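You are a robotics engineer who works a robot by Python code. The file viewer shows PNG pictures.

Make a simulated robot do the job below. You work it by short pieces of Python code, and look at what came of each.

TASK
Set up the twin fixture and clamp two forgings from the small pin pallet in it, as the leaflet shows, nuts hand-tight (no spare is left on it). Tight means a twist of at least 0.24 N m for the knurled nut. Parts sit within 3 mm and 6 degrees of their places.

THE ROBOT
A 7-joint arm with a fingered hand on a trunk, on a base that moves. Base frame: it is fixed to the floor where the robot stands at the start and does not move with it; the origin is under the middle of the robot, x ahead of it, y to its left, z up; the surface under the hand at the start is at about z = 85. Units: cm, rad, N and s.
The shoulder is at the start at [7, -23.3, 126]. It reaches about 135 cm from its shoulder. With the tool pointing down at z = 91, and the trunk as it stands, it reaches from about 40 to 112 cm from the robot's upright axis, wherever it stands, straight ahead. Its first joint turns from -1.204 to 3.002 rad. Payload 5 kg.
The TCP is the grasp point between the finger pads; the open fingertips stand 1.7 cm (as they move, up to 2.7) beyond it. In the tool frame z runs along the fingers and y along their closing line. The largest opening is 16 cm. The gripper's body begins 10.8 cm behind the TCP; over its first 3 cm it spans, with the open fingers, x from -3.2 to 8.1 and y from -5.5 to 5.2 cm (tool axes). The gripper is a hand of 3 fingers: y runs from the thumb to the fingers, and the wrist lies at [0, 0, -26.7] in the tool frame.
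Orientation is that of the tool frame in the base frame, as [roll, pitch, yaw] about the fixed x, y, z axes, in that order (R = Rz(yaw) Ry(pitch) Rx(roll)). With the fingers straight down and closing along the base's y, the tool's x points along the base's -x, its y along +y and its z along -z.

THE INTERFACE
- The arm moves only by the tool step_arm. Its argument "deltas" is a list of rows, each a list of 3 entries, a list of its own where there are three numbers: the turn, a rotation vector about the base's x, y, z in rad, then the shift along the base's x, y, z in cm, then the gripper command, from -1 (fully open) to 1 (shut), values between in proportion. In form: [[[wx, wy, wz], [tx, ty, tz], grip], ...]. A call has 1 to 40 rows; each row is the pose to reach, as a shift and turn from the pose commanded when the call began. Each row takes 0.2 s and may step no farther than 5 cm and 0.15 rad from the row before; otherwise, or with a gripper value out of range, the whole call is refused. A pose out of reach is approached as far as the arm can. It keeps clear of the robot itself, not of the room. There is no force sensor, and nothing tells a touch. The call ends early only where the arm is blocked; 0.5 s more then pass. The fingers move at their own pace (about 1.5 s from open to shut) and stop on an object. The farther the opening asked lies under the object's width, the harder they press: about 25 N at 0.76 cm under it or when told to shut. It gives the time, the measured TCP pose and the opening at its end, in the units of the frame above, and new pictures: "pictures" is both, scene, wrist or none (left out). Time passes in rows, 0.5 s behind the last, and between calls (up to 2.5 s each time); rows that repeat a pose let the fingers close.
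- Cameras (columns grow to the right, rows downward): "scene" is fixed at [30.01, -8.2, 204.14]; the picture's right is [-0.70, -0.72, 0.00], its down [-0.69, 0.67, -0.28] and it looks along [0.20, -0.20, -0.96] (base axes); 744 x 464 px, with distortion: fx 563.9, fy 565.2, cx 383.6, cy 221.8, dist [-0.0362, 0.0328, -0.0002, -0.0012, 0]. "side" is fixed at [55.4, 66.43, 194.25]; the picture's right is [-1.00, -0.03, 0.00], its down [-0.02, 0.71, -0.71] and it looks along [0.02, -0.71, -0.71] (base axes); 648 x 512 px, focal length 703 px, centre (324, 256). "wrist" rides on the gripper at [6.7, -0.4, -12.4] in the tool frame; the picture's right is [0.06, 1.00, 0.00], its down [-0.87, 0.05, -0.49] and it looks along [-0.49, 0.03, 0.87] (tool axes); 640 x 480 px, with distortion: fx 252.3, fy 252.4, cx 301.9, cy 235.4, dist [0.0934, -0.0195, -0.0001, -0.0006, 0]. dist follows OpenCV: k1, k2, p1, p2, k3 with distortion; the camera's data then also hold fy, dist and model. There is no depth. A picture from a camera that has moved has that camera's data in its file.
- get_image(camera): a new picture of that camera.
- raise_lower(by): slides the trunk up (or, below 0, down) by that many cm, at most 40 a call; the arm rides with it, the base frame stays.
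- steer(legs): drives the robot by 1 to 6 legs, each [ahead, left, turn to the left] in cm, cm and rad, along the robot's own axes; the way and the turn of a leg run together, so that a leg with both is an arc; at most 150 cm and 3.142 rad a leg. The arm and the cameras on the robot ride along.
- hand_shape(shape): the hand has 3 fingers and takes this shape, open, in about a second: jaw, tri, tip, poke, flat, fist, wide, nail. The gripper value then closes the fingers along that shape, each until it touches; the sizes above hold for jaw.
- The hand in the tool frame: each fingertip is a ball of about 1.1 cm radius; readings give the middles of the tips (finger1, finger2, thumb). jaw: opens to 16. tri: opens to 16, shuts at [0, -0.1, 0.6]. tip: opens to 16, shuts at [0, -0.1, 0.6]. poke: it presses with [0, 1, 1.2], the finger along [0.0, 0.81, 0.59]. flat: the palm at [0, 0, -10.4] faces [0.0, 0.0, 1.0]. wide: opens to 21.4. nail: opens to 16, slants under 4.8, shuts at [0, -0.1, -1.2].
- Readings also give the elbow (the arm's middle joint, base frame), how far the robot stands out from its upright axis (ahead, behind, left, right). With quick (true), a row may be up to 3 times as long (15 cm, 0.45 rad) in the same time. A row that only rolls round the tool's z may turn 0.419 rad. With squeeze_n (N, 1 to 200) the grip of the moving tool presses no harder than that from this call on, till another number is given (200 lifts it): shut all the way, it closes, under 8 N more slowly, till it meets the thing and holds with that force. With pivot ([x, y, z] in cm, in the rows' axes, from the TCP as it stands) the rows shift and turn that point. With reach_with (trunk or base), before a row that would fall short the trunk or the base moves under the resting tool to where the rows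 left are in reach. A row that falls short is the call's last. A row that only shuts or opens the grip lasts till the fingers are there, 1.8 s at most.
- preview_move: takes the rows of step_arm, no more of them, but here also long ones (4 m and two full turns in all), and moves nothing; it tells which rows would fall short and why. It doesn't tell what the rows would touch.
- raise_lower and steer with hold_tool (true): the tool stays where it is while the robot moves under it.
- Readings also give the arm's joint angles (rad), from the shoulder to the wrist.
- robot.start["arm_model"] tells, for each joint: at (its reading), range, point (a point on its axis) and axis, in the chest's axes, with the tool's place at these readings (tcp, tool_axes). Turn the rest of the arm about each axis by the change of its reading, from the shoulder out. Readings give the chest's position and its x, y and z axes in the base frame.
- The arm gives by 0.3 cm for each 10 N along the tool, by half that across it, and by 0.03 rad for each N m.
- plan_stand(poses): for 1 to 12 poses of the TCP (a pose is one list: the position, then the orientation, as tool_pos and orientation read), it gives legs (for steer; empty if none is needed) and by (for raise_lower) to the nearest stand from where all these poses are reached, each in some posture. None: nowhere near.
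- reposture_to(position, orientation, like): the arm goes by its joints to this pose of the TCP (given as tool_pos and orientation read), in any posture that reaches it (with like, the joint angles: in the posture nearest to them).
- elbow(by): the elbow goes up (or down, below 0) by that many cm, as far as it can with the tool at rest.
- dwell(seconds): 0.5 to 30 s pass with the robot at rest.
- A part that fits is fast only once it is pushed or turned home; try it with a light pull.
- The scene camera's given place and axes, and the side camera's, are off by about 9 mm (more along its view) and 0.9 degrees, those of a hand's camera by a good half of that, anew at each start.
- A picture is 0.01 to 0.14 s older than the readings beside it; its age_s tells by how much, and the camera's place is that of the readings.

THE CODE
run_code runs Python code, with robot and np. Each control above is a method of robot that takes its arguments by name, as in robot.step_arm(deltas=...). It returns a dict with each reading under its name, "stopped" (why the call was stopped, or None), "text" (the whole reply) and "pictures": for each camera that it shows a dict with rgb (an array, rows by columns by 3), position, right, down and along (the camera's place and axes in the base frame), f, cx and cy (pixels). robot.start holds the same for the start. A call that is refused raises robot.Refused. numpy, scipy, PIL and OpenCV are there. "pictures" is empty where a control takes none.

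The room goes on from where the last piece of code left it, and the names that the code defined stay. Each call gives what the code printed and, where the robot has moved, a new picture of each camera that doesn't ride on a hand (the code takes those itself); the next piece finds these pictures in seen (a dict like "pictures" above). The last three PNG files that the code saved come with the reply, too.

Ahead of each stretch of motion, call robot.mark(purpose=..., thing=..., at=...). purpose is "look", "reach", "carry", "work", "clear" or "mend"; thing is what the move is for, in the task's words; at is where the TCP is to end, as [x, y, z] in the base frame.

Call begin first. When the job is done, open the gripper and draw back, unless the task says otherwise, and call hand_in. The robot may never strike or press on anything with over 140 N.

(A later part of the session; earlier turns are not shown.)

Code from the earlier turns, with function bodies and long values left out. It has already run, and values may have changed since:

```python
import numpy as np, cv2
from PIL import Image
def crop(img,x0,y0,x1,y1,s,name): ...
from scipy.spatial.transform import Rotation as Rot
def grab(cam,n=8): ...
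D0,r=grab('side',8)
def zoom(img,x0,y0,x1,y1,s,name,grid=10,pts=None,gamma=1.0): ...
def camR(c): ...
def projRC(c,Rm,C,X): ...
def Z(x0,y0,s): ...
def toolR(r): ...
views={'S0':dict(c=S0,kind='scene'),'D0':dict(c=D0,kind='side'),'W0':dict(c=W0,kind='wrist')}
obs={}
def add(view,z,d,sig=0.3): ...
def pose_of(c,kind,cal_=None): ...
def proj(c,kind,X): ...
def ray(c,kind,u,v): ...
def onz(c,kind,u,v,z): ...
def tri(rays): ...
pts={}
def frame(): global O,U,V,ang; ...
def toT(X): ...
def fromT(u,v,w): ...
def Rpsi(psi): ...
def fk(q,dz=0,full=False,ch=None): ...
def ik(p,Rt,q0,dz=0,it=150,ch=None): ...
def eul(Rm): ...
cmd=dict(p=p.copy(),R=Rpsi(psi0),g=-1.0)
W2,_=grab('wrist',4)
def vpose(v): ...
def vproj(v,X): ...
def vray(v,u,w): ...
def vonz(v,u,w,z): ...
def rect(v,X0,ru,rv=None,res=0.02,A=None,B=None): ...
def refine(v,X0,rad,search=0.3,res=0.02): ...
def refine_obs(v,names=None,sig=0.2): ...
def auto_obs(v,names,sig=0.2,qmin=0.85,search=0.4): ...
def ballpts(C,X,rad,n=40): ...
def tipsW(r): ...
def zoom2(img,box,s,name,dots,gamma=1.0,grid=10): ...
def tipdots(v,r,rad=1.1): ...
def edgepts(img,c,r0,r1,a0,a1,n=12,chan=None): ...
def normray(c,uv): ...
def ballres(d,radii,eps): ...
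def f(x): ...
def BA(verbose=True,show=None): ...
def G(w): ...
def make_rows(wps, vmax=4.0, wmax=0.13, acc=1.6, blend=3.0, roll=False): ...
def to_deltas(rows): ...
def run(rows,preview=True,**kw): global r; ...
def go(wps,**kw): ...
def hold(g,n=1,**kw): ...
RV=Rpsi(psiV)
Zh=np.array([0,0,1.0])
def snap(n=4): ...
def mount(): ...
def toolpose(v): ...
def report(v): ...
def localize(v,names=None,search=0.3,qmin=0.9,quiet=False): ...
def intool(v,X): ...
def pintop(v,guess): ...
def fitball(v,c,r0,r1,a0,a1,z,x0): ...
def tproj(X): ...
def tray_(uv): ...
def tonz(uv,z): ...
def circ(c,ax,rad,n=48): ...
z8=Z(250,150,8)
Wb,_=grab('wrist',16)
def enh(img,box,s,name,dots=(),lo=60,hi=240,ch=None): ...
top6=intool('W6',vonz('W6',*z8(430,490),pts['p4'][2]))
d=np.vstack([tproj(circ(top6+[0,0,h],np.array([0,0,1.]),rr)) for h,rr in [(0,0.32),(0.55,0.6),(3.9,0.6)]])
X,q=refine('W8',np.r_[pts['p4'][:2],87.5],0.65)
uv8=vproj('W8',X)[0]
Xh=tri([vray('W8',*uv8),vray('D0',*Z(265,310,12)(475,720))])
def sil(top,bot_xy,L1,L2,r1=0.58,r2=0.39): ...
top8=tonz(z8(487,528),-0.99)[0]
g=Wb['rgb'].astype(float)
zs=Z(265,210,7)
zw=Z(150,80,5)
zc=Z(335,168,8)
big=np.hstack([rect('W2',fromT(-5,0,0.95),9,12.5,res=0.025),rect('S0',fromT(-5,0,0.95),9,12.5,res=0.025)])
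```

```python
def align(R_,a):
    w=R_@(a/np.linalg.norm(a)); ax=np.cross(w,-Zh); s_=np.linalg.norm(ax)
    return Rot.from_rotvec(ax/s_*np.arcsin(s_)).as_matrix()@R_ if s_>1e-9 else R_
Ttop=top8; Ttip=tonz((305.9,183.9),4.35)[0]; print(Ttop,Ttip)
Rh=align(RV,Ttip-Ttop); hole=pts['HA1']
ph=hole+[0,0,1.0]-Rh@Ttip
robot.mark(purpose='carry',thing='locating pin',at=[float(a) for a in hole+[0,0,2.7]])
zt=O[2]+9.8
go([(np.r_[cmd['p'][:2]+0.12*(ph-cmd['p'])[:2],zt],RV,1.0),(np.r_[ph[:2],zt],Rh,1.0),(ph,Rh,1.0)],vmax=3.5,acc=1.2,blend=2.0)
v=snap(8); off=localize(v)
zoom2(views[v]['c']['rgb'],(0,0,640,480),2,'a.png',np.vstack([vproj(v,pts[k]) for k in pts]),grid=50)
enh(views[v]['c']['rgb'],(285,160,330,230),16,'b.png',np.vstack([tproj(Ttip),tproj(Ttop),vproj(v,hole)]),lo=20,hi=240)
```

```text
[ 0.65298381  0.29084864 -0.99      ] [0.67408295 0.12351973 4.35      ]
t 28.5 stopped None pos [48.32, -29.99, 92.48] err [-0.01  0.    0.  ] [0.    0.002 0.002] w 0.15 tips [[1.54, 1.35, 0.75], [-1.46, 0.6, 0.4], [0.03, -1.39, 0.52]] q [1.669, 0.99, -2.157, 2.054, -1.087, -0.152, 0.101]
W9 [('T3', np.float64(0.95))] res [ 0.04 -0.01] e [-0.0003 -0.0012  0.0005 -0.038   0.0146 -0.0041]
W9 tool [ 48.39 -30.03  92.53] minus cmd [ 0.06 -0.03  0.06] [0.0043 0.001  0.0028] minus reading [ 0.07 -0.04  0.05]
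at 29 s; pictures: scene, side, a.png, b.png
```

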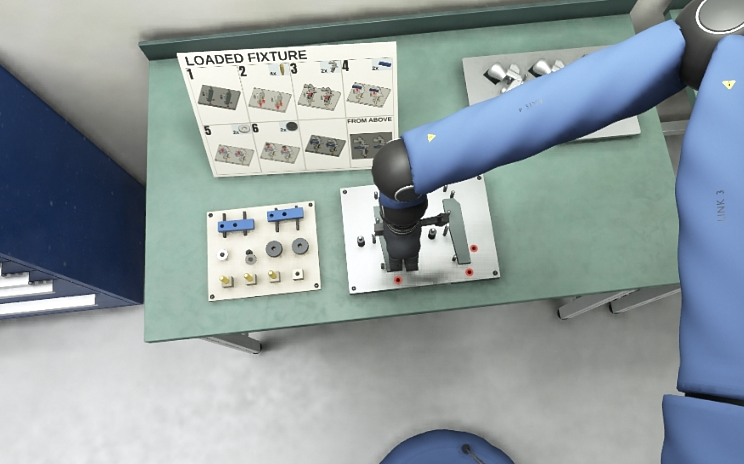

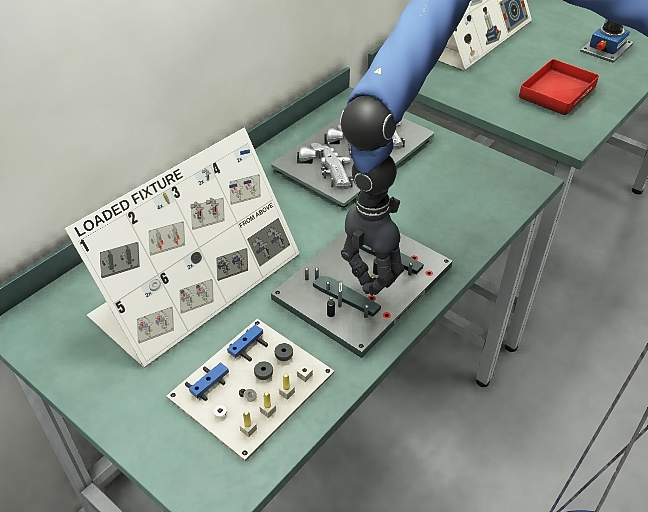

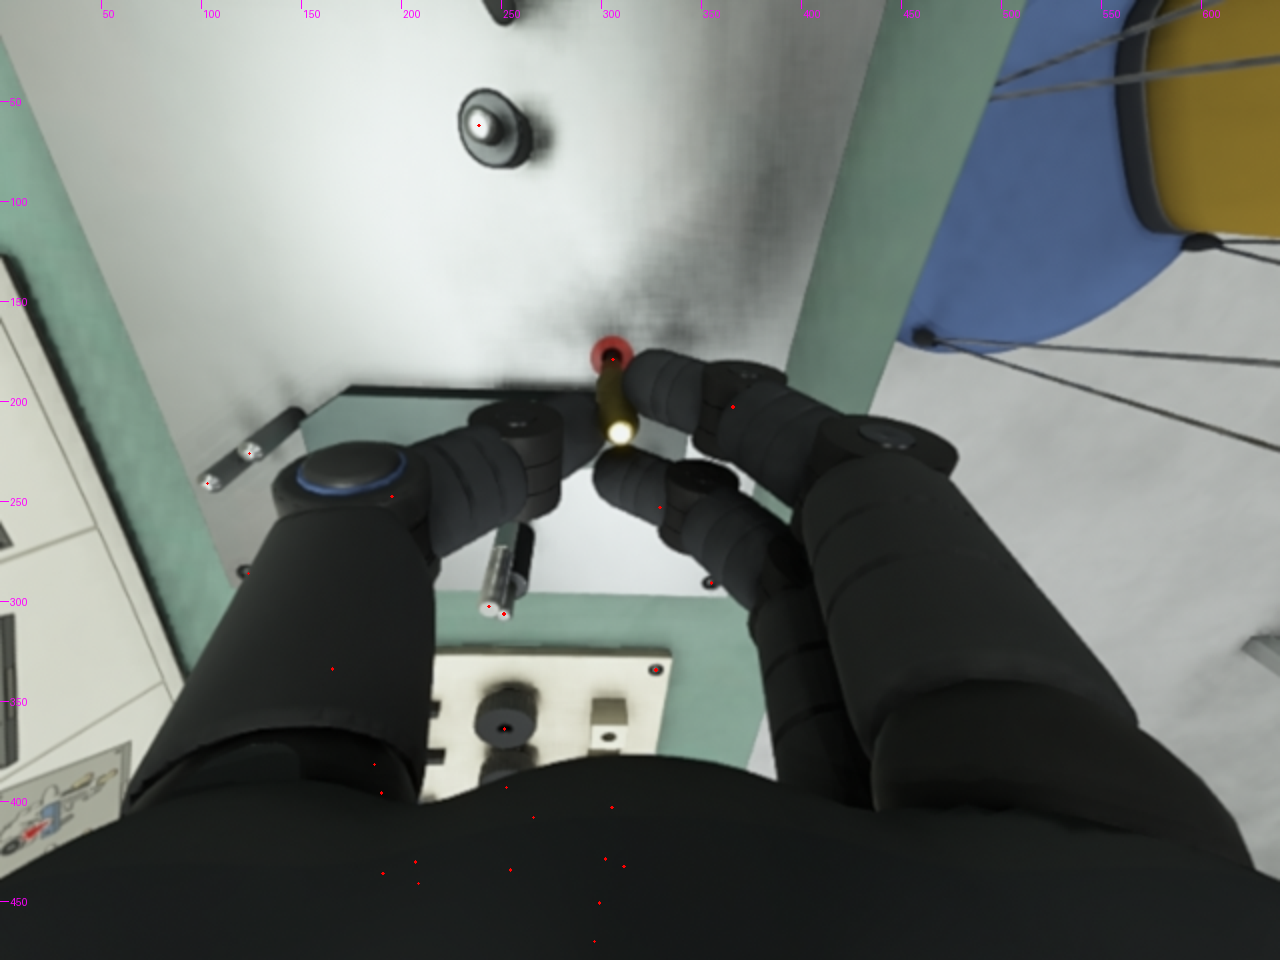

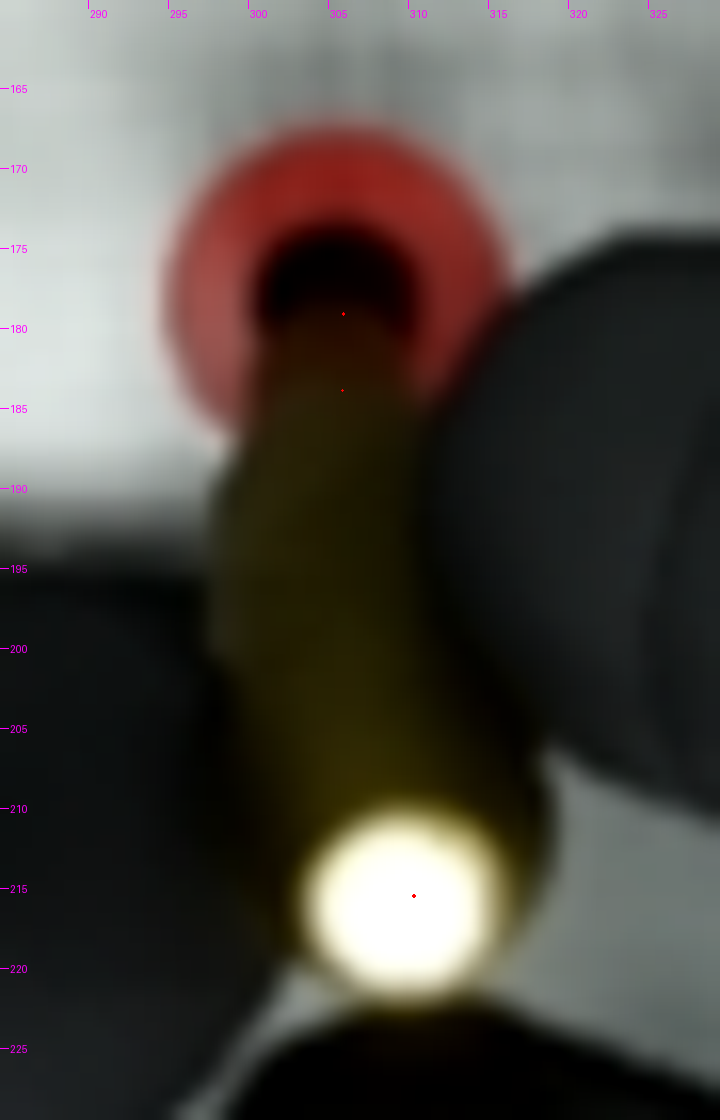

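```python
obs[('W9','HA1')]=(305.45,178.15,0.3)
Ttop=tonz((309.7,216.0),-0.99)[0]; Ttip=tonz((305.2,184.2),4.35)[0]
p_,R_=toolpose('W9'); Xh=vonz('W9',305.45,178.15,hole[2]); tipW=p_+R_@Ttip; topW=p_+R_@Ttop
print('hole-tip',toT(Xh)-toT(tipW),'lean',toT(topW)-toT(tipW))
d=Xh-tipW; d[2]=0
p1_=cmd['p']+d
robot.mark(purpose='work',thing='locating pin',at=[float(a) for a in p1_-[0,0,2.8]])
rows=[(p1_-[0,0,h],Rh,1.0) for h in (0.3,0.6,0.85,1.1,1.35,1.6,1.9,2.2)]
run(rows)
v=snap(8); off=localize(v)
enh(views[v]['c']['rgb'],(285,160,330,230),16,'b.png',np.vstack([tproj(Ttip),tproj(Ttop),vproj(v,hole)]),lo=10,hi=200)
```

```text
hole-tip [ 0.12080852 -0.05968307 -1.05499613] lean [0.00794776 0.00361376 5.34317235]
t 30.6 stopped None pos [48.05, -30.04, 90.23] err [-0.15  0.01 -0.05] [-0.001  0.002  0.002] w 0.0 tips [[1.5, 0.43, 0.46], [-1.46, 0.6, 0.4], [0.04, -0.74, 0.3]] q [1.63, 0.981, -2.161, 2.033, -1.063, -0.175, 0.087]
W10 [('T3', np.float64(0.94)), ('F4', np.float64(0.93))] res [ 0.03 -0.01  0.02 -0.01] e [-0.0006 -0.0014  0.0006 -0.0573  0.0122 -0.011 ]
W10 tool [ 48.17 -30.08  90.49] minus cmd [-0.04 -0.03  0.22] [-0.0011  0.002   0.0042] minus reading [ 0.12 -0.04  0.26]
at 31 s; pictures: scene, side, b.png
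```

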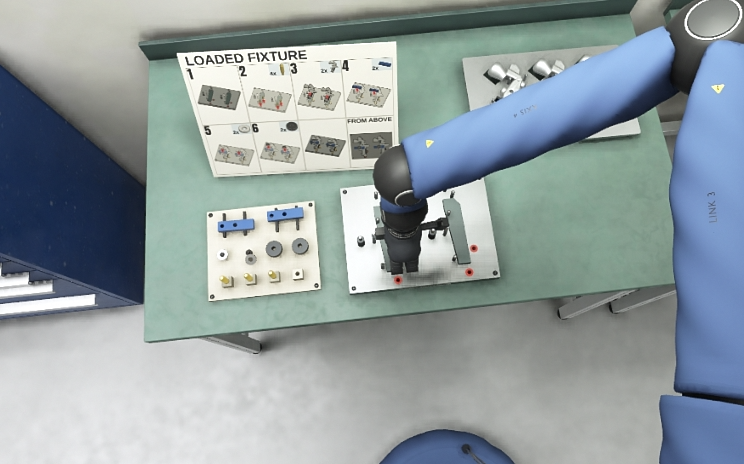

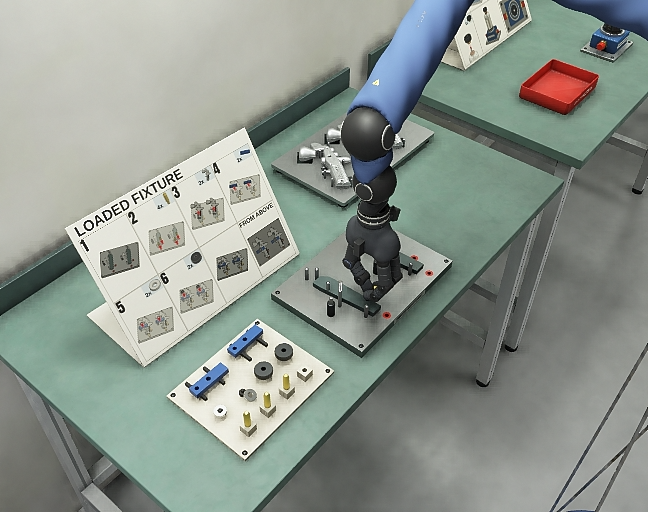

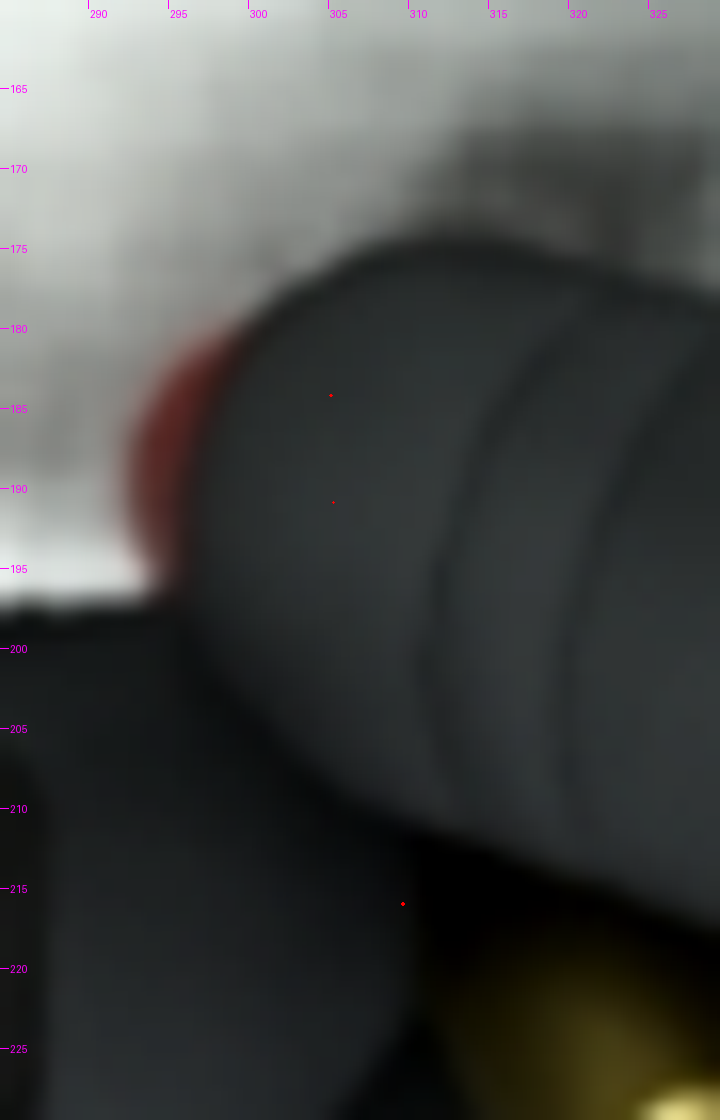

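```python
zoom2(views[v]['c']['rgb'],(240,140,400,300),6,'a.png',np.vstack([vproj(v,hole+[0,0,h]) for h in np.arange(0,5.5,0.5)]),gamma=0.55)
Dn,_=grab('side',8); views['Dx']=dict(c=Dn,kind='side')
zoom2(Dn['rgb'],(335,250,410,325),13,'b.png',np.vstack([vproj('Dx',hole+[0,0,h]) for h in np.arange(0,5.5,0.5)]),gamma=0.6)
Sn,_=grab('scene',4); zoom(Sn['rgb'],370,230,440,295,12,'c.png',gamma=0.7)
```

```text
at 31 s; pictures: a.png, b.png, c.png
```

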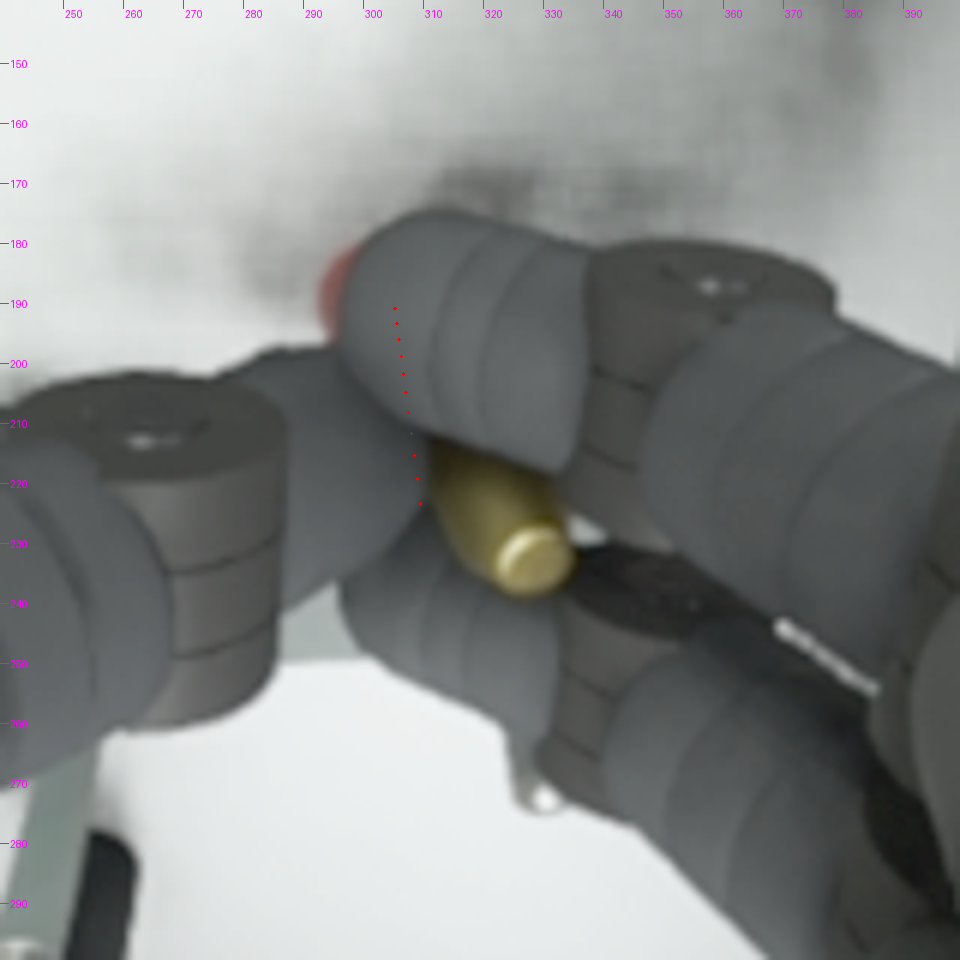

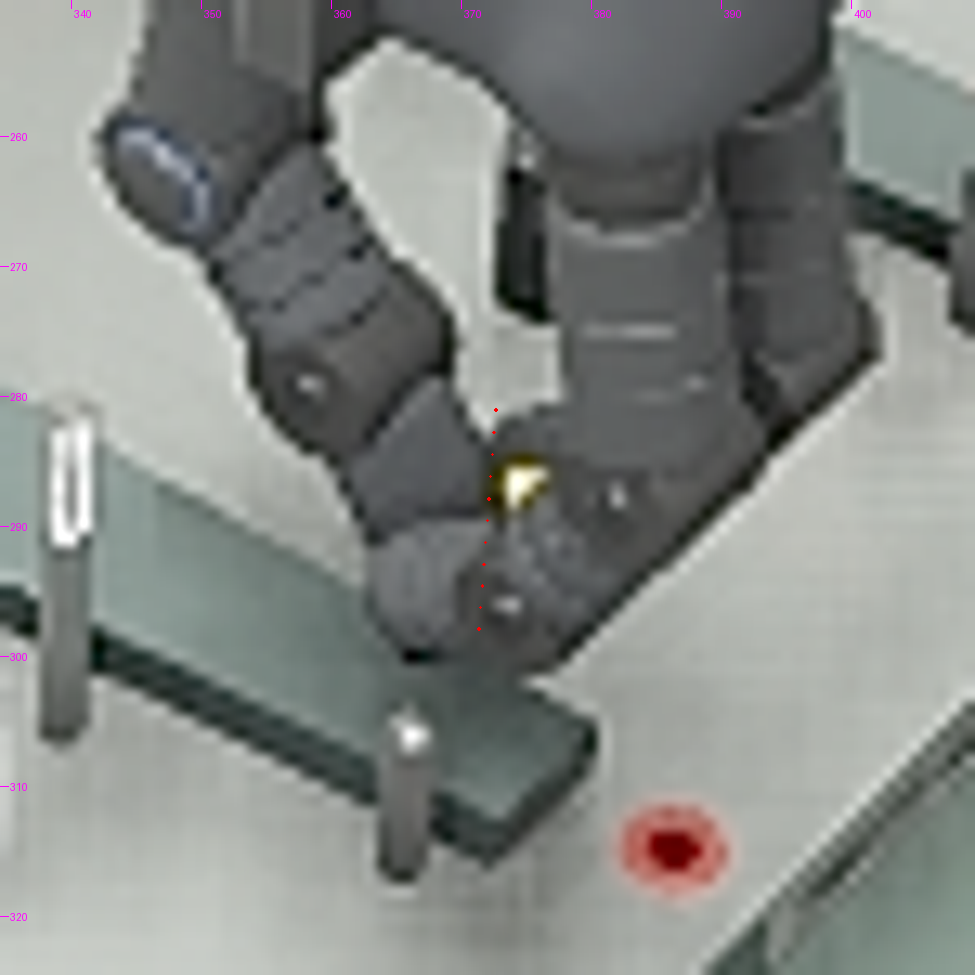

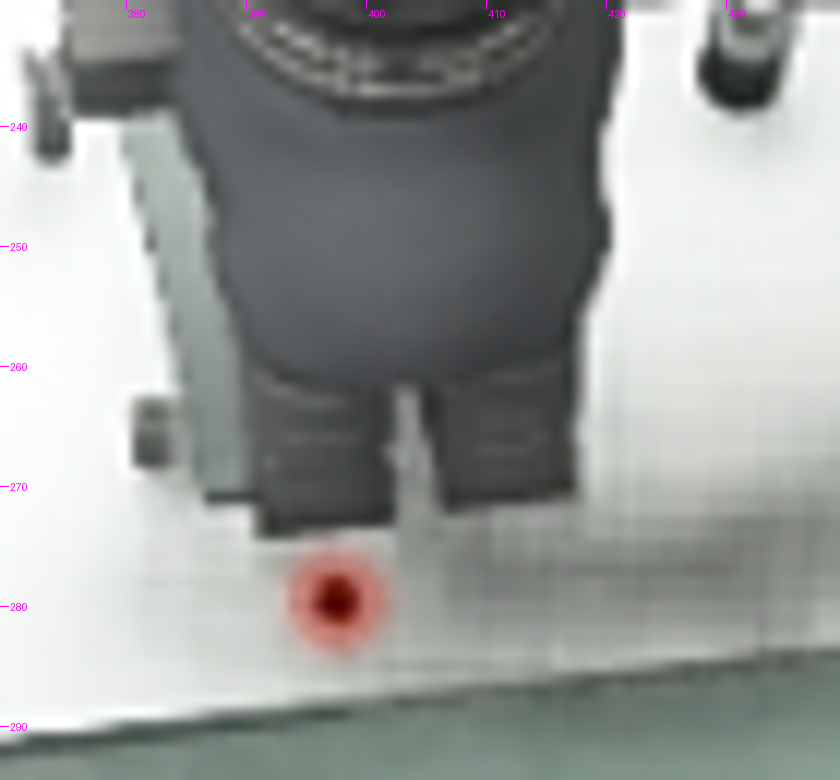

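```python
uvw=Z(240,140,6)(533,562); uvs=Z(335,250,13)(520,481)
Xt=tri([vray(v,*uvw),vray('Dx',*uvs)]); print(toT(Xt)-toT(hole),intool(v,Xt),vproj(v,Xt)-uvw,vproj('Dx',Xt)-uvs)
print(np.linalg.norm(Xt-hole))
enh(views[v]['c']['rgb'],(285,170,345,245),13,'a.png',lo=0,hi=120)
```

```text
[-0.7139879  -1.07812398  4.72343045] [-0.23596111  1.30859044 -1.31963124] [[-0.86716973  0.38907781]] [[0.26080827 0.05617119]]
4.8972364910976705
at 31 s; pictures: a.png
```

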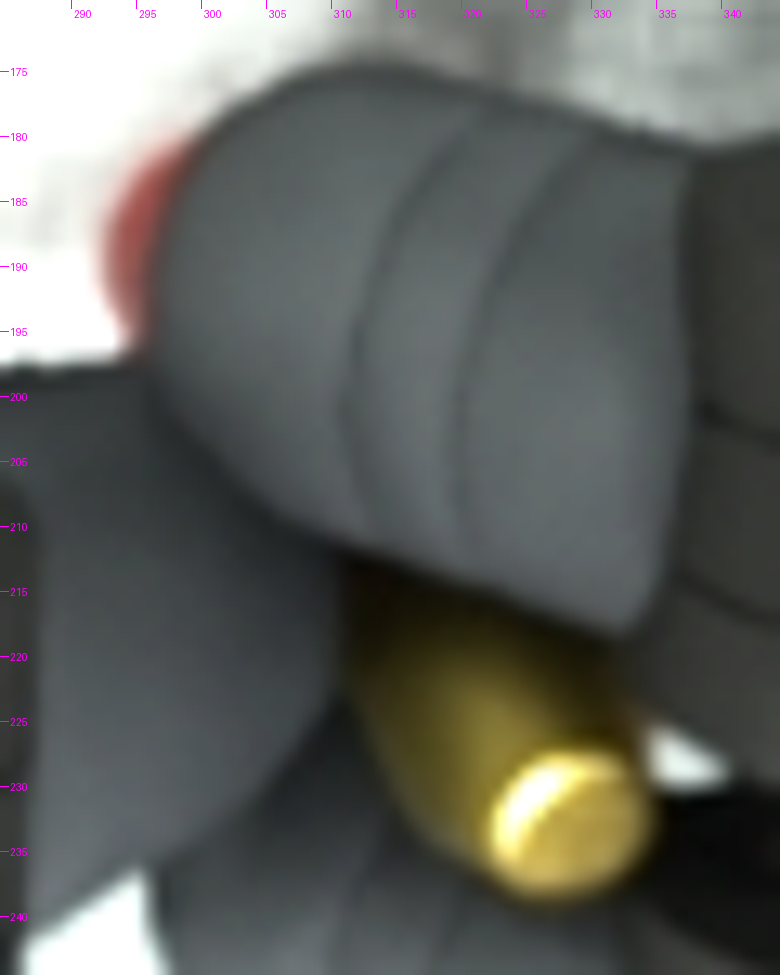

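```python
tp=cmd['p']+0.44*U+0.66*V
robot.mark(purpose='mend',thing='locating pin',at=[float(a) for a in tp])
go([(tp,Rh,1.0)],vmax=0.3,acc=0.3)
v=snap(8); off=localize(v)
zoom2(views[v]['c']['rgb'],(260,160,370,270),9,'a.png',np.vstack([vproj(v,hole+[0,0,h]) for h in np.arange(0,5.5,0.5)]),gamma=0.55)
Dn,_=grab('side',8); views['Dx']=dict(c=Dn,kind='side')
zoom2(Dn['rgb'],(335,250,410,325),13,'b.png',np.vstack([vproj('Dx',hole+[0,0,h]) for h in np.arange(0,5.5,0.5)]),gamma=0.6)
```

```text
t 31.9 stopped None pos [48.42, -30.82, 90.38] err [-0.03 -0.01  0.1 ] [0.    0.002 0.002] w 0.0 tips [[1.5, 0.11, 0.35], [-1.45, 0.46, 0.44], [-0.03, -0.6, 0.36]] q [1.632, 0.993, -2.159, 2.025, -1.061, -0.169, 0.068]
W11 [('T3', np.float64(0.95))] res [0.05 0.  ] e [ 0.0003 -0.0014  0.0006 -0.0404  0.0276  0.0115]
W11 tool [ 48.45 -30.83  90.37] minus cmd [ 0.   -0.03  0.1 ] [0.0019 0.0017 0.0037] minus reading [ 0.03 -0.01 -0.01]
at 32 s; pictures: scene, side, a.png, b.png
```

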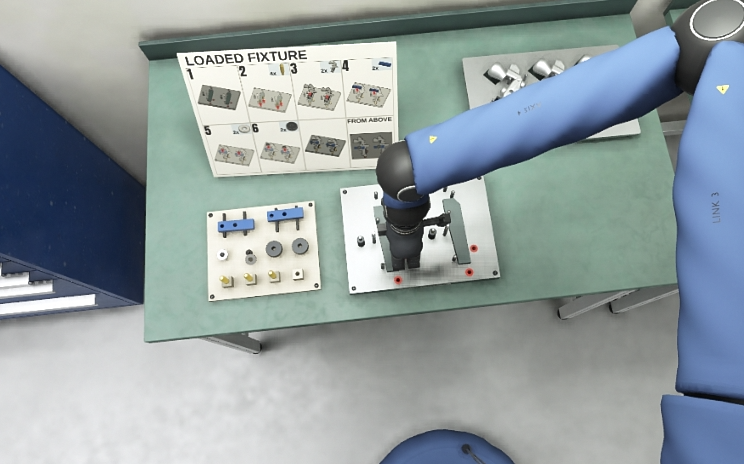

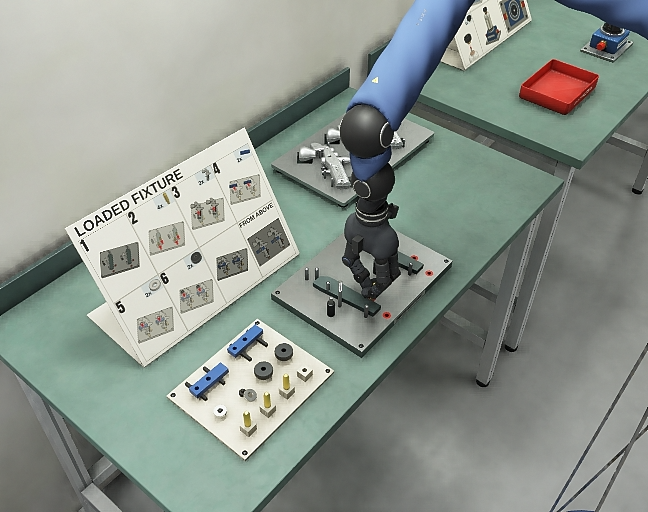

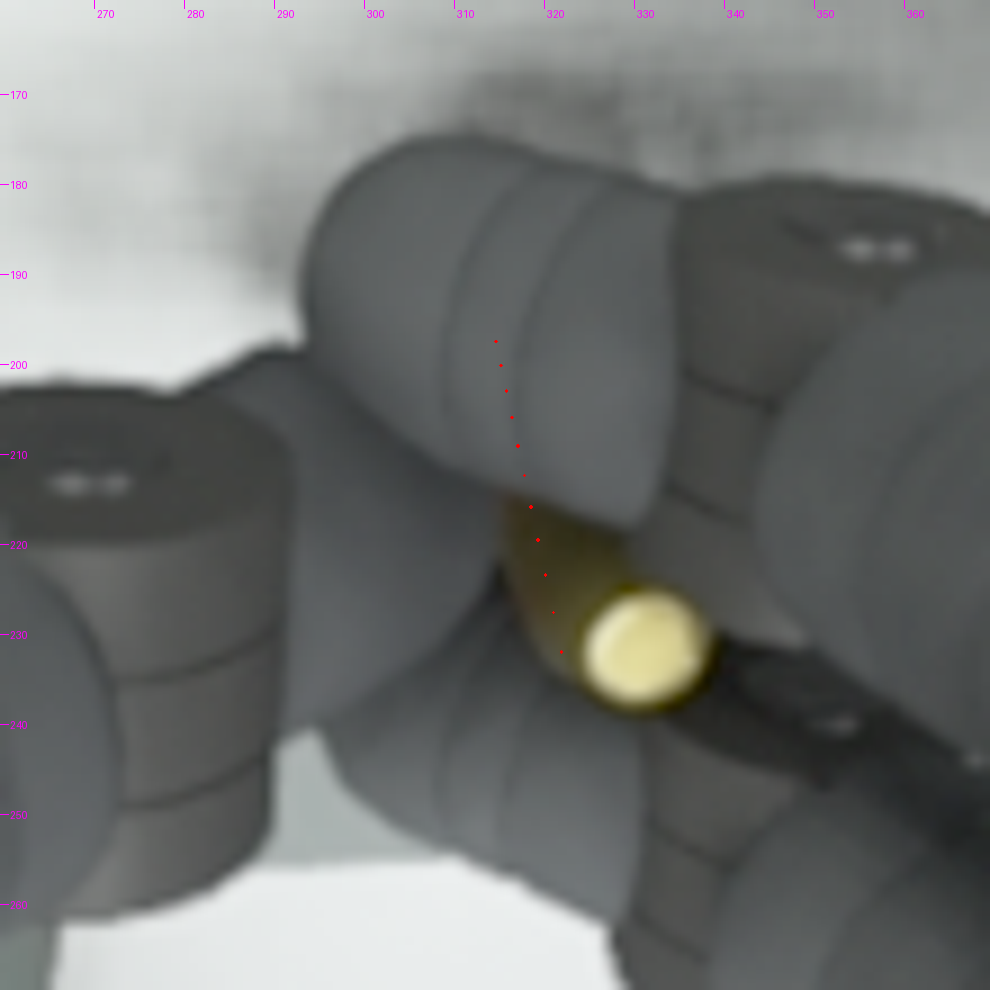

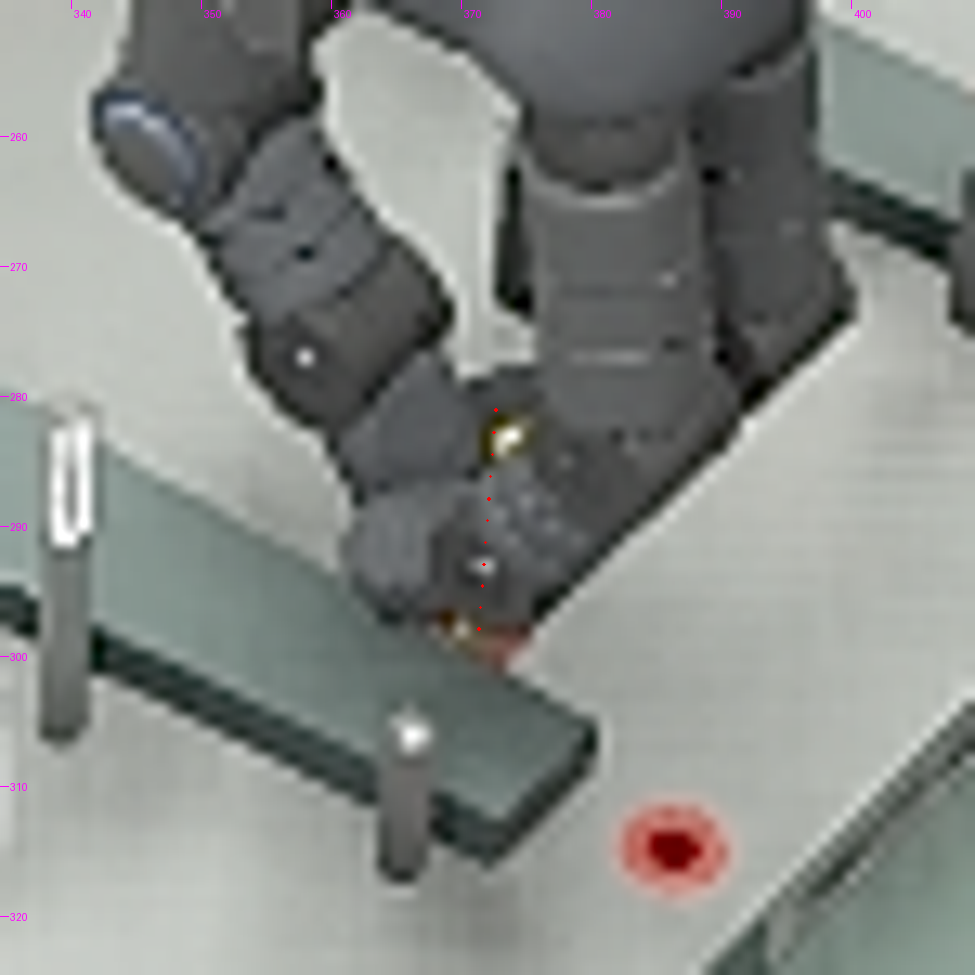

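```python
uvw=Z(260,160,9)(644,647); uvs=Z(335,250,13)(508,437)
Xt=tri([vray(v,*uvw),vray('Dx',*uvs)]); print(toT(Xt)-toT(hole),intool(v,Xt),vproj(v,Xt)-uvw,vproj('Dx',Xt)-uvs,np.linalg.norm(Xt-hole))
Dn,_=grab('side',24)
zoom2(Dn['rgb'],(358,275,385,305),32,'b.png',np.vstack([vproj('Dx',circ(hole,Zh,0.41,16)),vproj('Dx',circ(hole,Zh,0.85,24))]),gamma=0.6,grid=5)
zoom2(D0['rgb'],(358,275,385,305),32,'a.png',np.vstack([vproj('Dx',circ(hole,Zh,0.41,16)),vproj('Dx',circ(hole,Zh,0.85,24))]),gamma=0.6,grid=5)
```

```text
[-0.11584724 -0.45233819  4.77206102] [-0.04989237  1.3809094  -1.48317376] [[-1.61501826  0.73832923]] [[0.47766439 0.09596747]] 4.794851075022623
at 32 s; pictures: b.png, a.png
```

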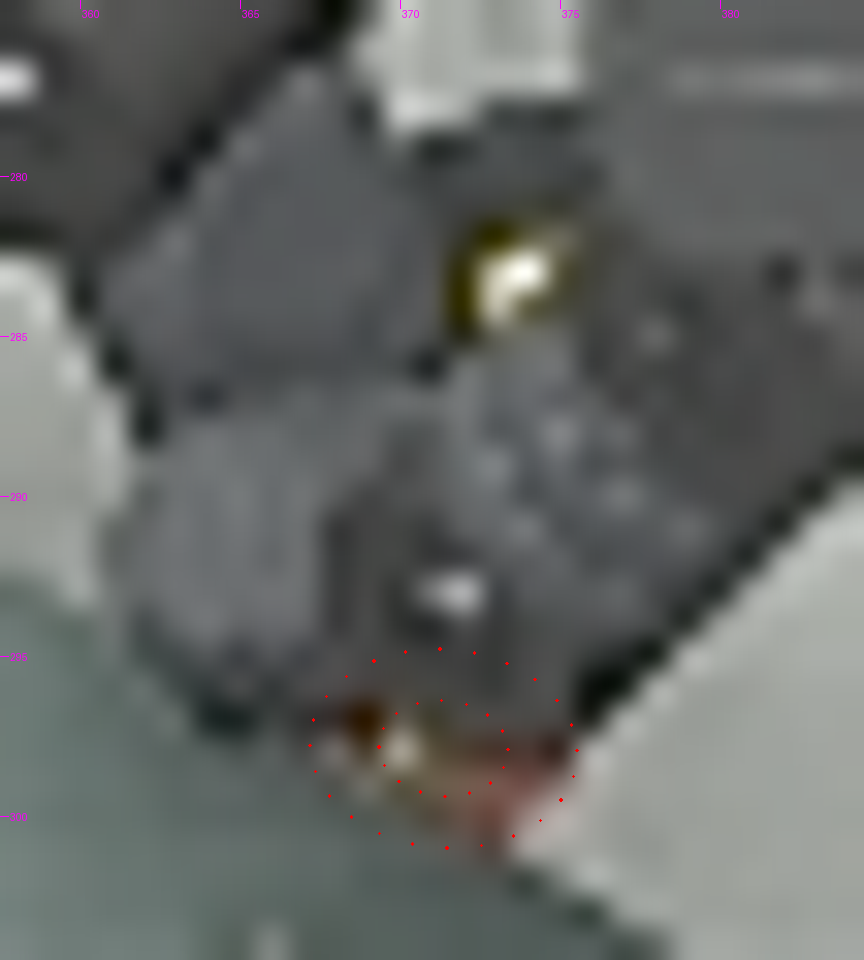

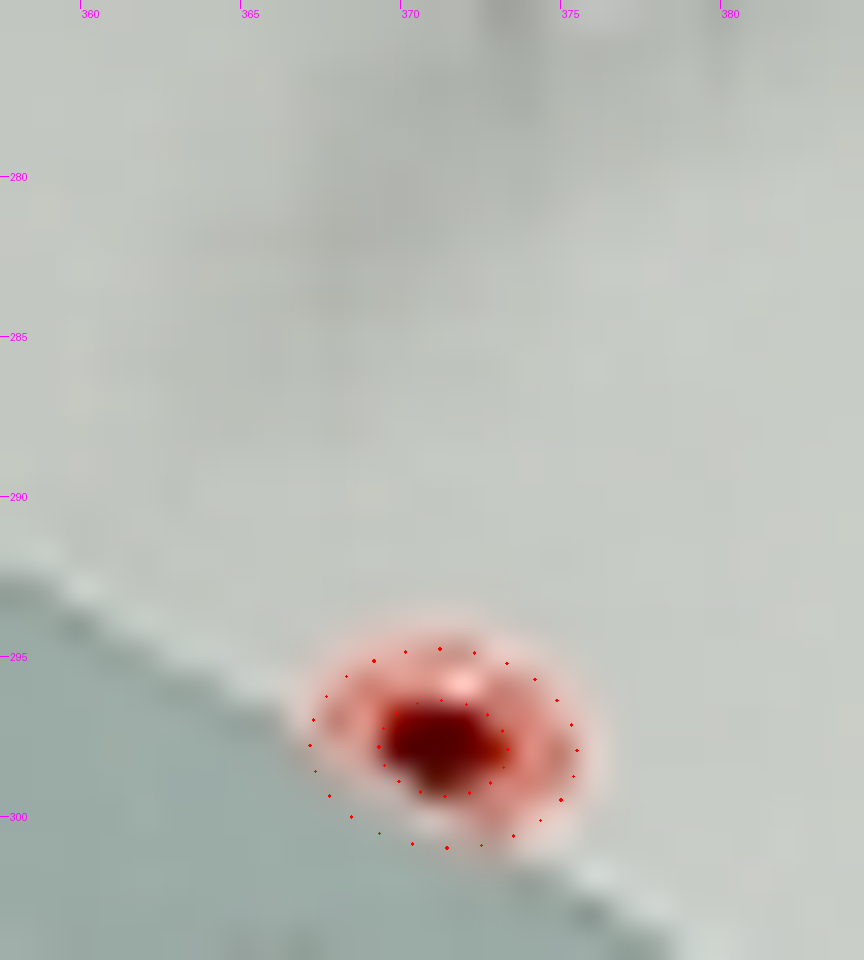

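```python
tp=cmd['p']+0.06*U+0.34*V
rows=[(cmd['p']+(tp-cmd['p'])*0.5,Rh,1.0),(tp,Rh,1.0),(tp,Rh,1.0)]+[(tp-[0,0,h],Rh,1.0) for h in (0.15,0.3,0.5)]
run(rows)
v=snap(8); off=localize(v)
zoom2(views[v]['c']['rgb'],(260,160,370,270),9,'a.png',np.vstack([vproj(v,hole+[0,0,h]) for h in np.arange(0,5.5,0.5)]),gamma=0.55)
Dn,_=grab('side',12); views['Dx']=dict(c=Dn,kind='side')
zoom2(Dn['rgb'],(355,272,390,307),28,'b.png',np.vstack([vproj('Dx',hole+[0,0,h]) for h in np.arange(0,5.5,0.5)]),gamma=0.6)
```

```text
t 33.4 stopped None pos [48.59, -30.99, 89.75] err [-0.09  0.08 -0.03] [0.    0.002 0.002] w 0.0 tips [[1.5, 0.11, 0.35], [-1.54, 0.49, 0.42], [0.1, -0.53, 0.22]] q [1.623, 0.991, -2.159, 2.014, -1.056, -0.171, 0.059]
W12 [('T3', np.float64(0.92))] res [0.01 0.04] e [ 0.0015 -0.0003 -0.      0.0087  0.025   0.0407]
W12 tool [ 48.59 -31.01  89.84] minus cmd [-0.08  0.06  0.06] [0.0043 0.0014 0.0003] minus reading [ 0.   -0.02  0.09]
at 33 s; pictures: scene, side, a.png, b.png
```

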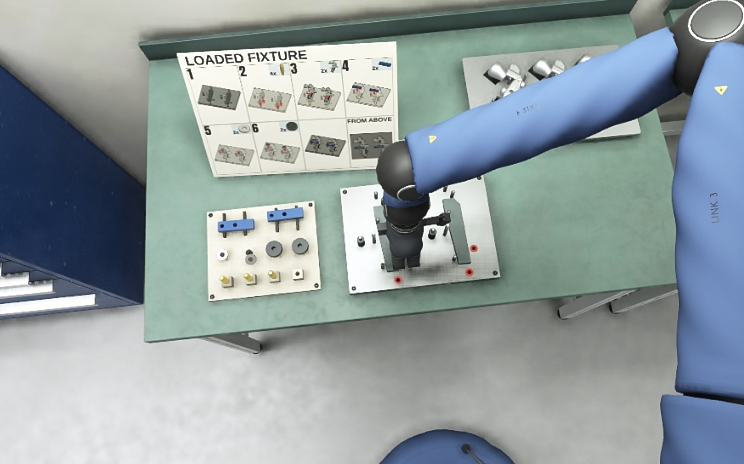

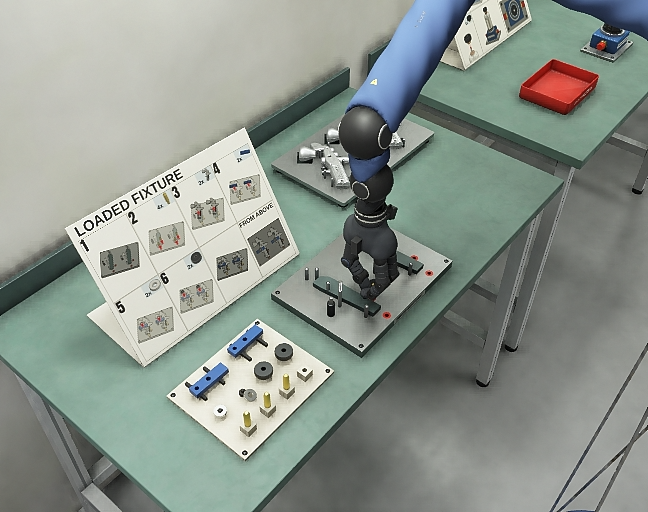

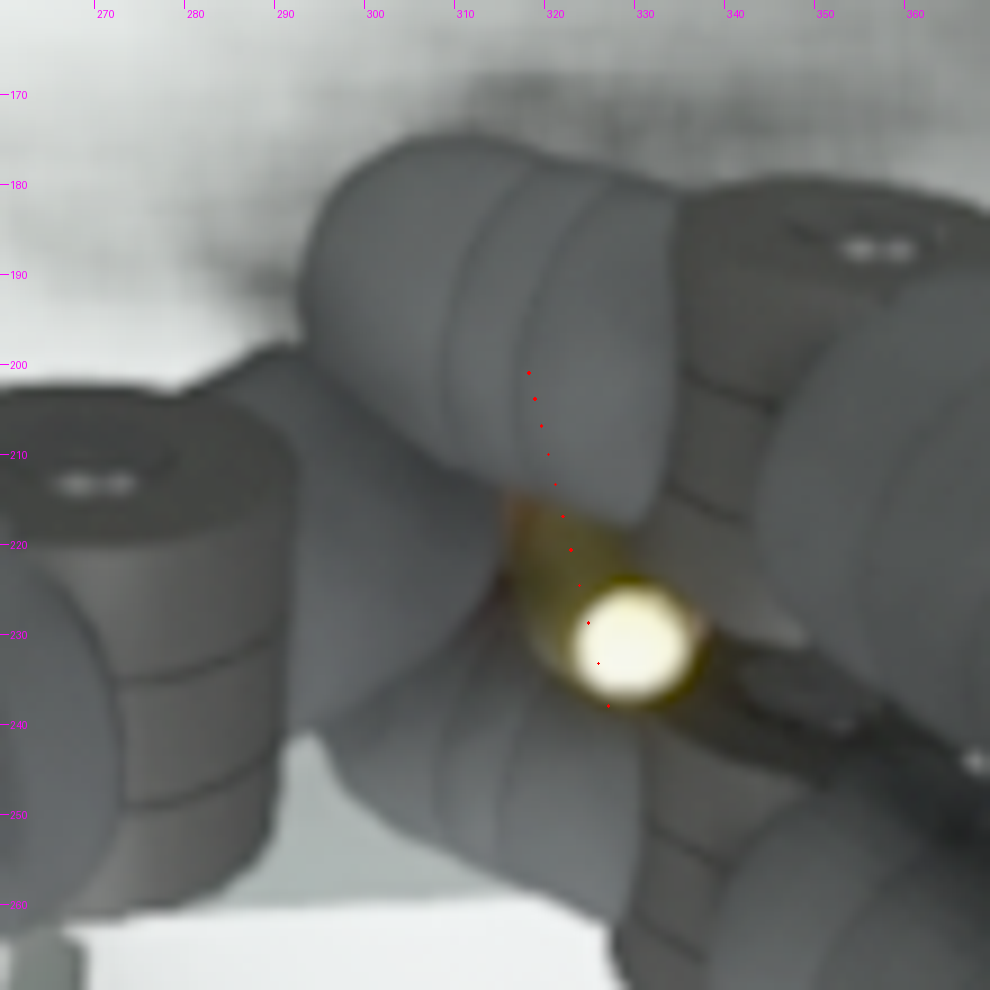

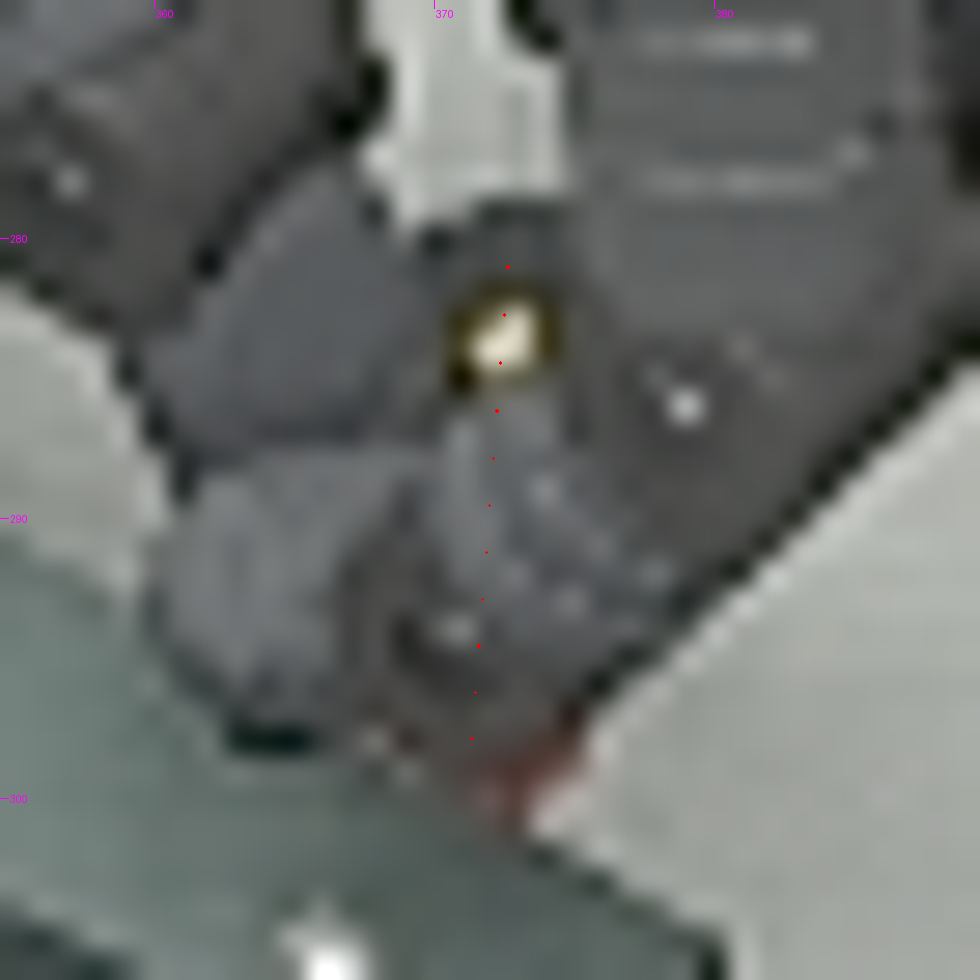

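```python
robot.mark(purpose='clear',thing='locating pin',at=[float(a) for a in cmd['p']+[0,0,0.6]])
p_=cmd['p'].copy()
run([(p_-0.1*V,Rh,G(1.0)),(p_-0.4*V,Rh,G(2.4)),(p_-0.8*V+[0,0,0.2],Rh,G(2.4)),(p_-1.0*V+[0,0,0.6],Rh,G(2.4))])
v=snap(8); off=localize(v)
zoom2(views[v]['c']['rgb'],(260,160,370,270),9,'a.png',np.vstack([vproj(v,hole+[0,0,h]) for h in np.arange(0,5.5,0.5)]),gamma=0.55)
Dn,_=grab('side',12); views['Dx']=dict(c=Dn,kind='side')
zoom2(Dn['rgb'],(355,272,390,307),28,'b.png',np.vstack([vproj('Dx',hole+[0,0,h]) for h in np.arange(0,5.5,0.5)]),gamma=0.6)
```

```text
t 35.5 stopped None pos [47.82, -30.49, 90.35] err [-0.07 -0.05 -0.03] [0.    0.002 0.002] w 2.47 tips [[1.5, 2.23, 0.78], [-1.46, 2.39, 0.67], [-0.06, -2.44, 0.51]] q [1.628, 0.995, -2.154, 2.039, -1.066, -0.176, 0.079]
W13 [('T3', np.float64(0.93)), ('F4', np.float64(0.95))] res [ 0.01 -0.03  0.01  0.09] e [ 0.0017 -0.0007 -0.0002  0.0122  0.0576  0.0582]
W13 tool [ 47.88 -30.44  90.47] minus cmd [-0.01  0.    0.09] [ 0.0007 -0.0006  0.0021] minus reading [0.06 0.05 0.12]
at 35 s; pictures: scene, side, a.png, b.png
```

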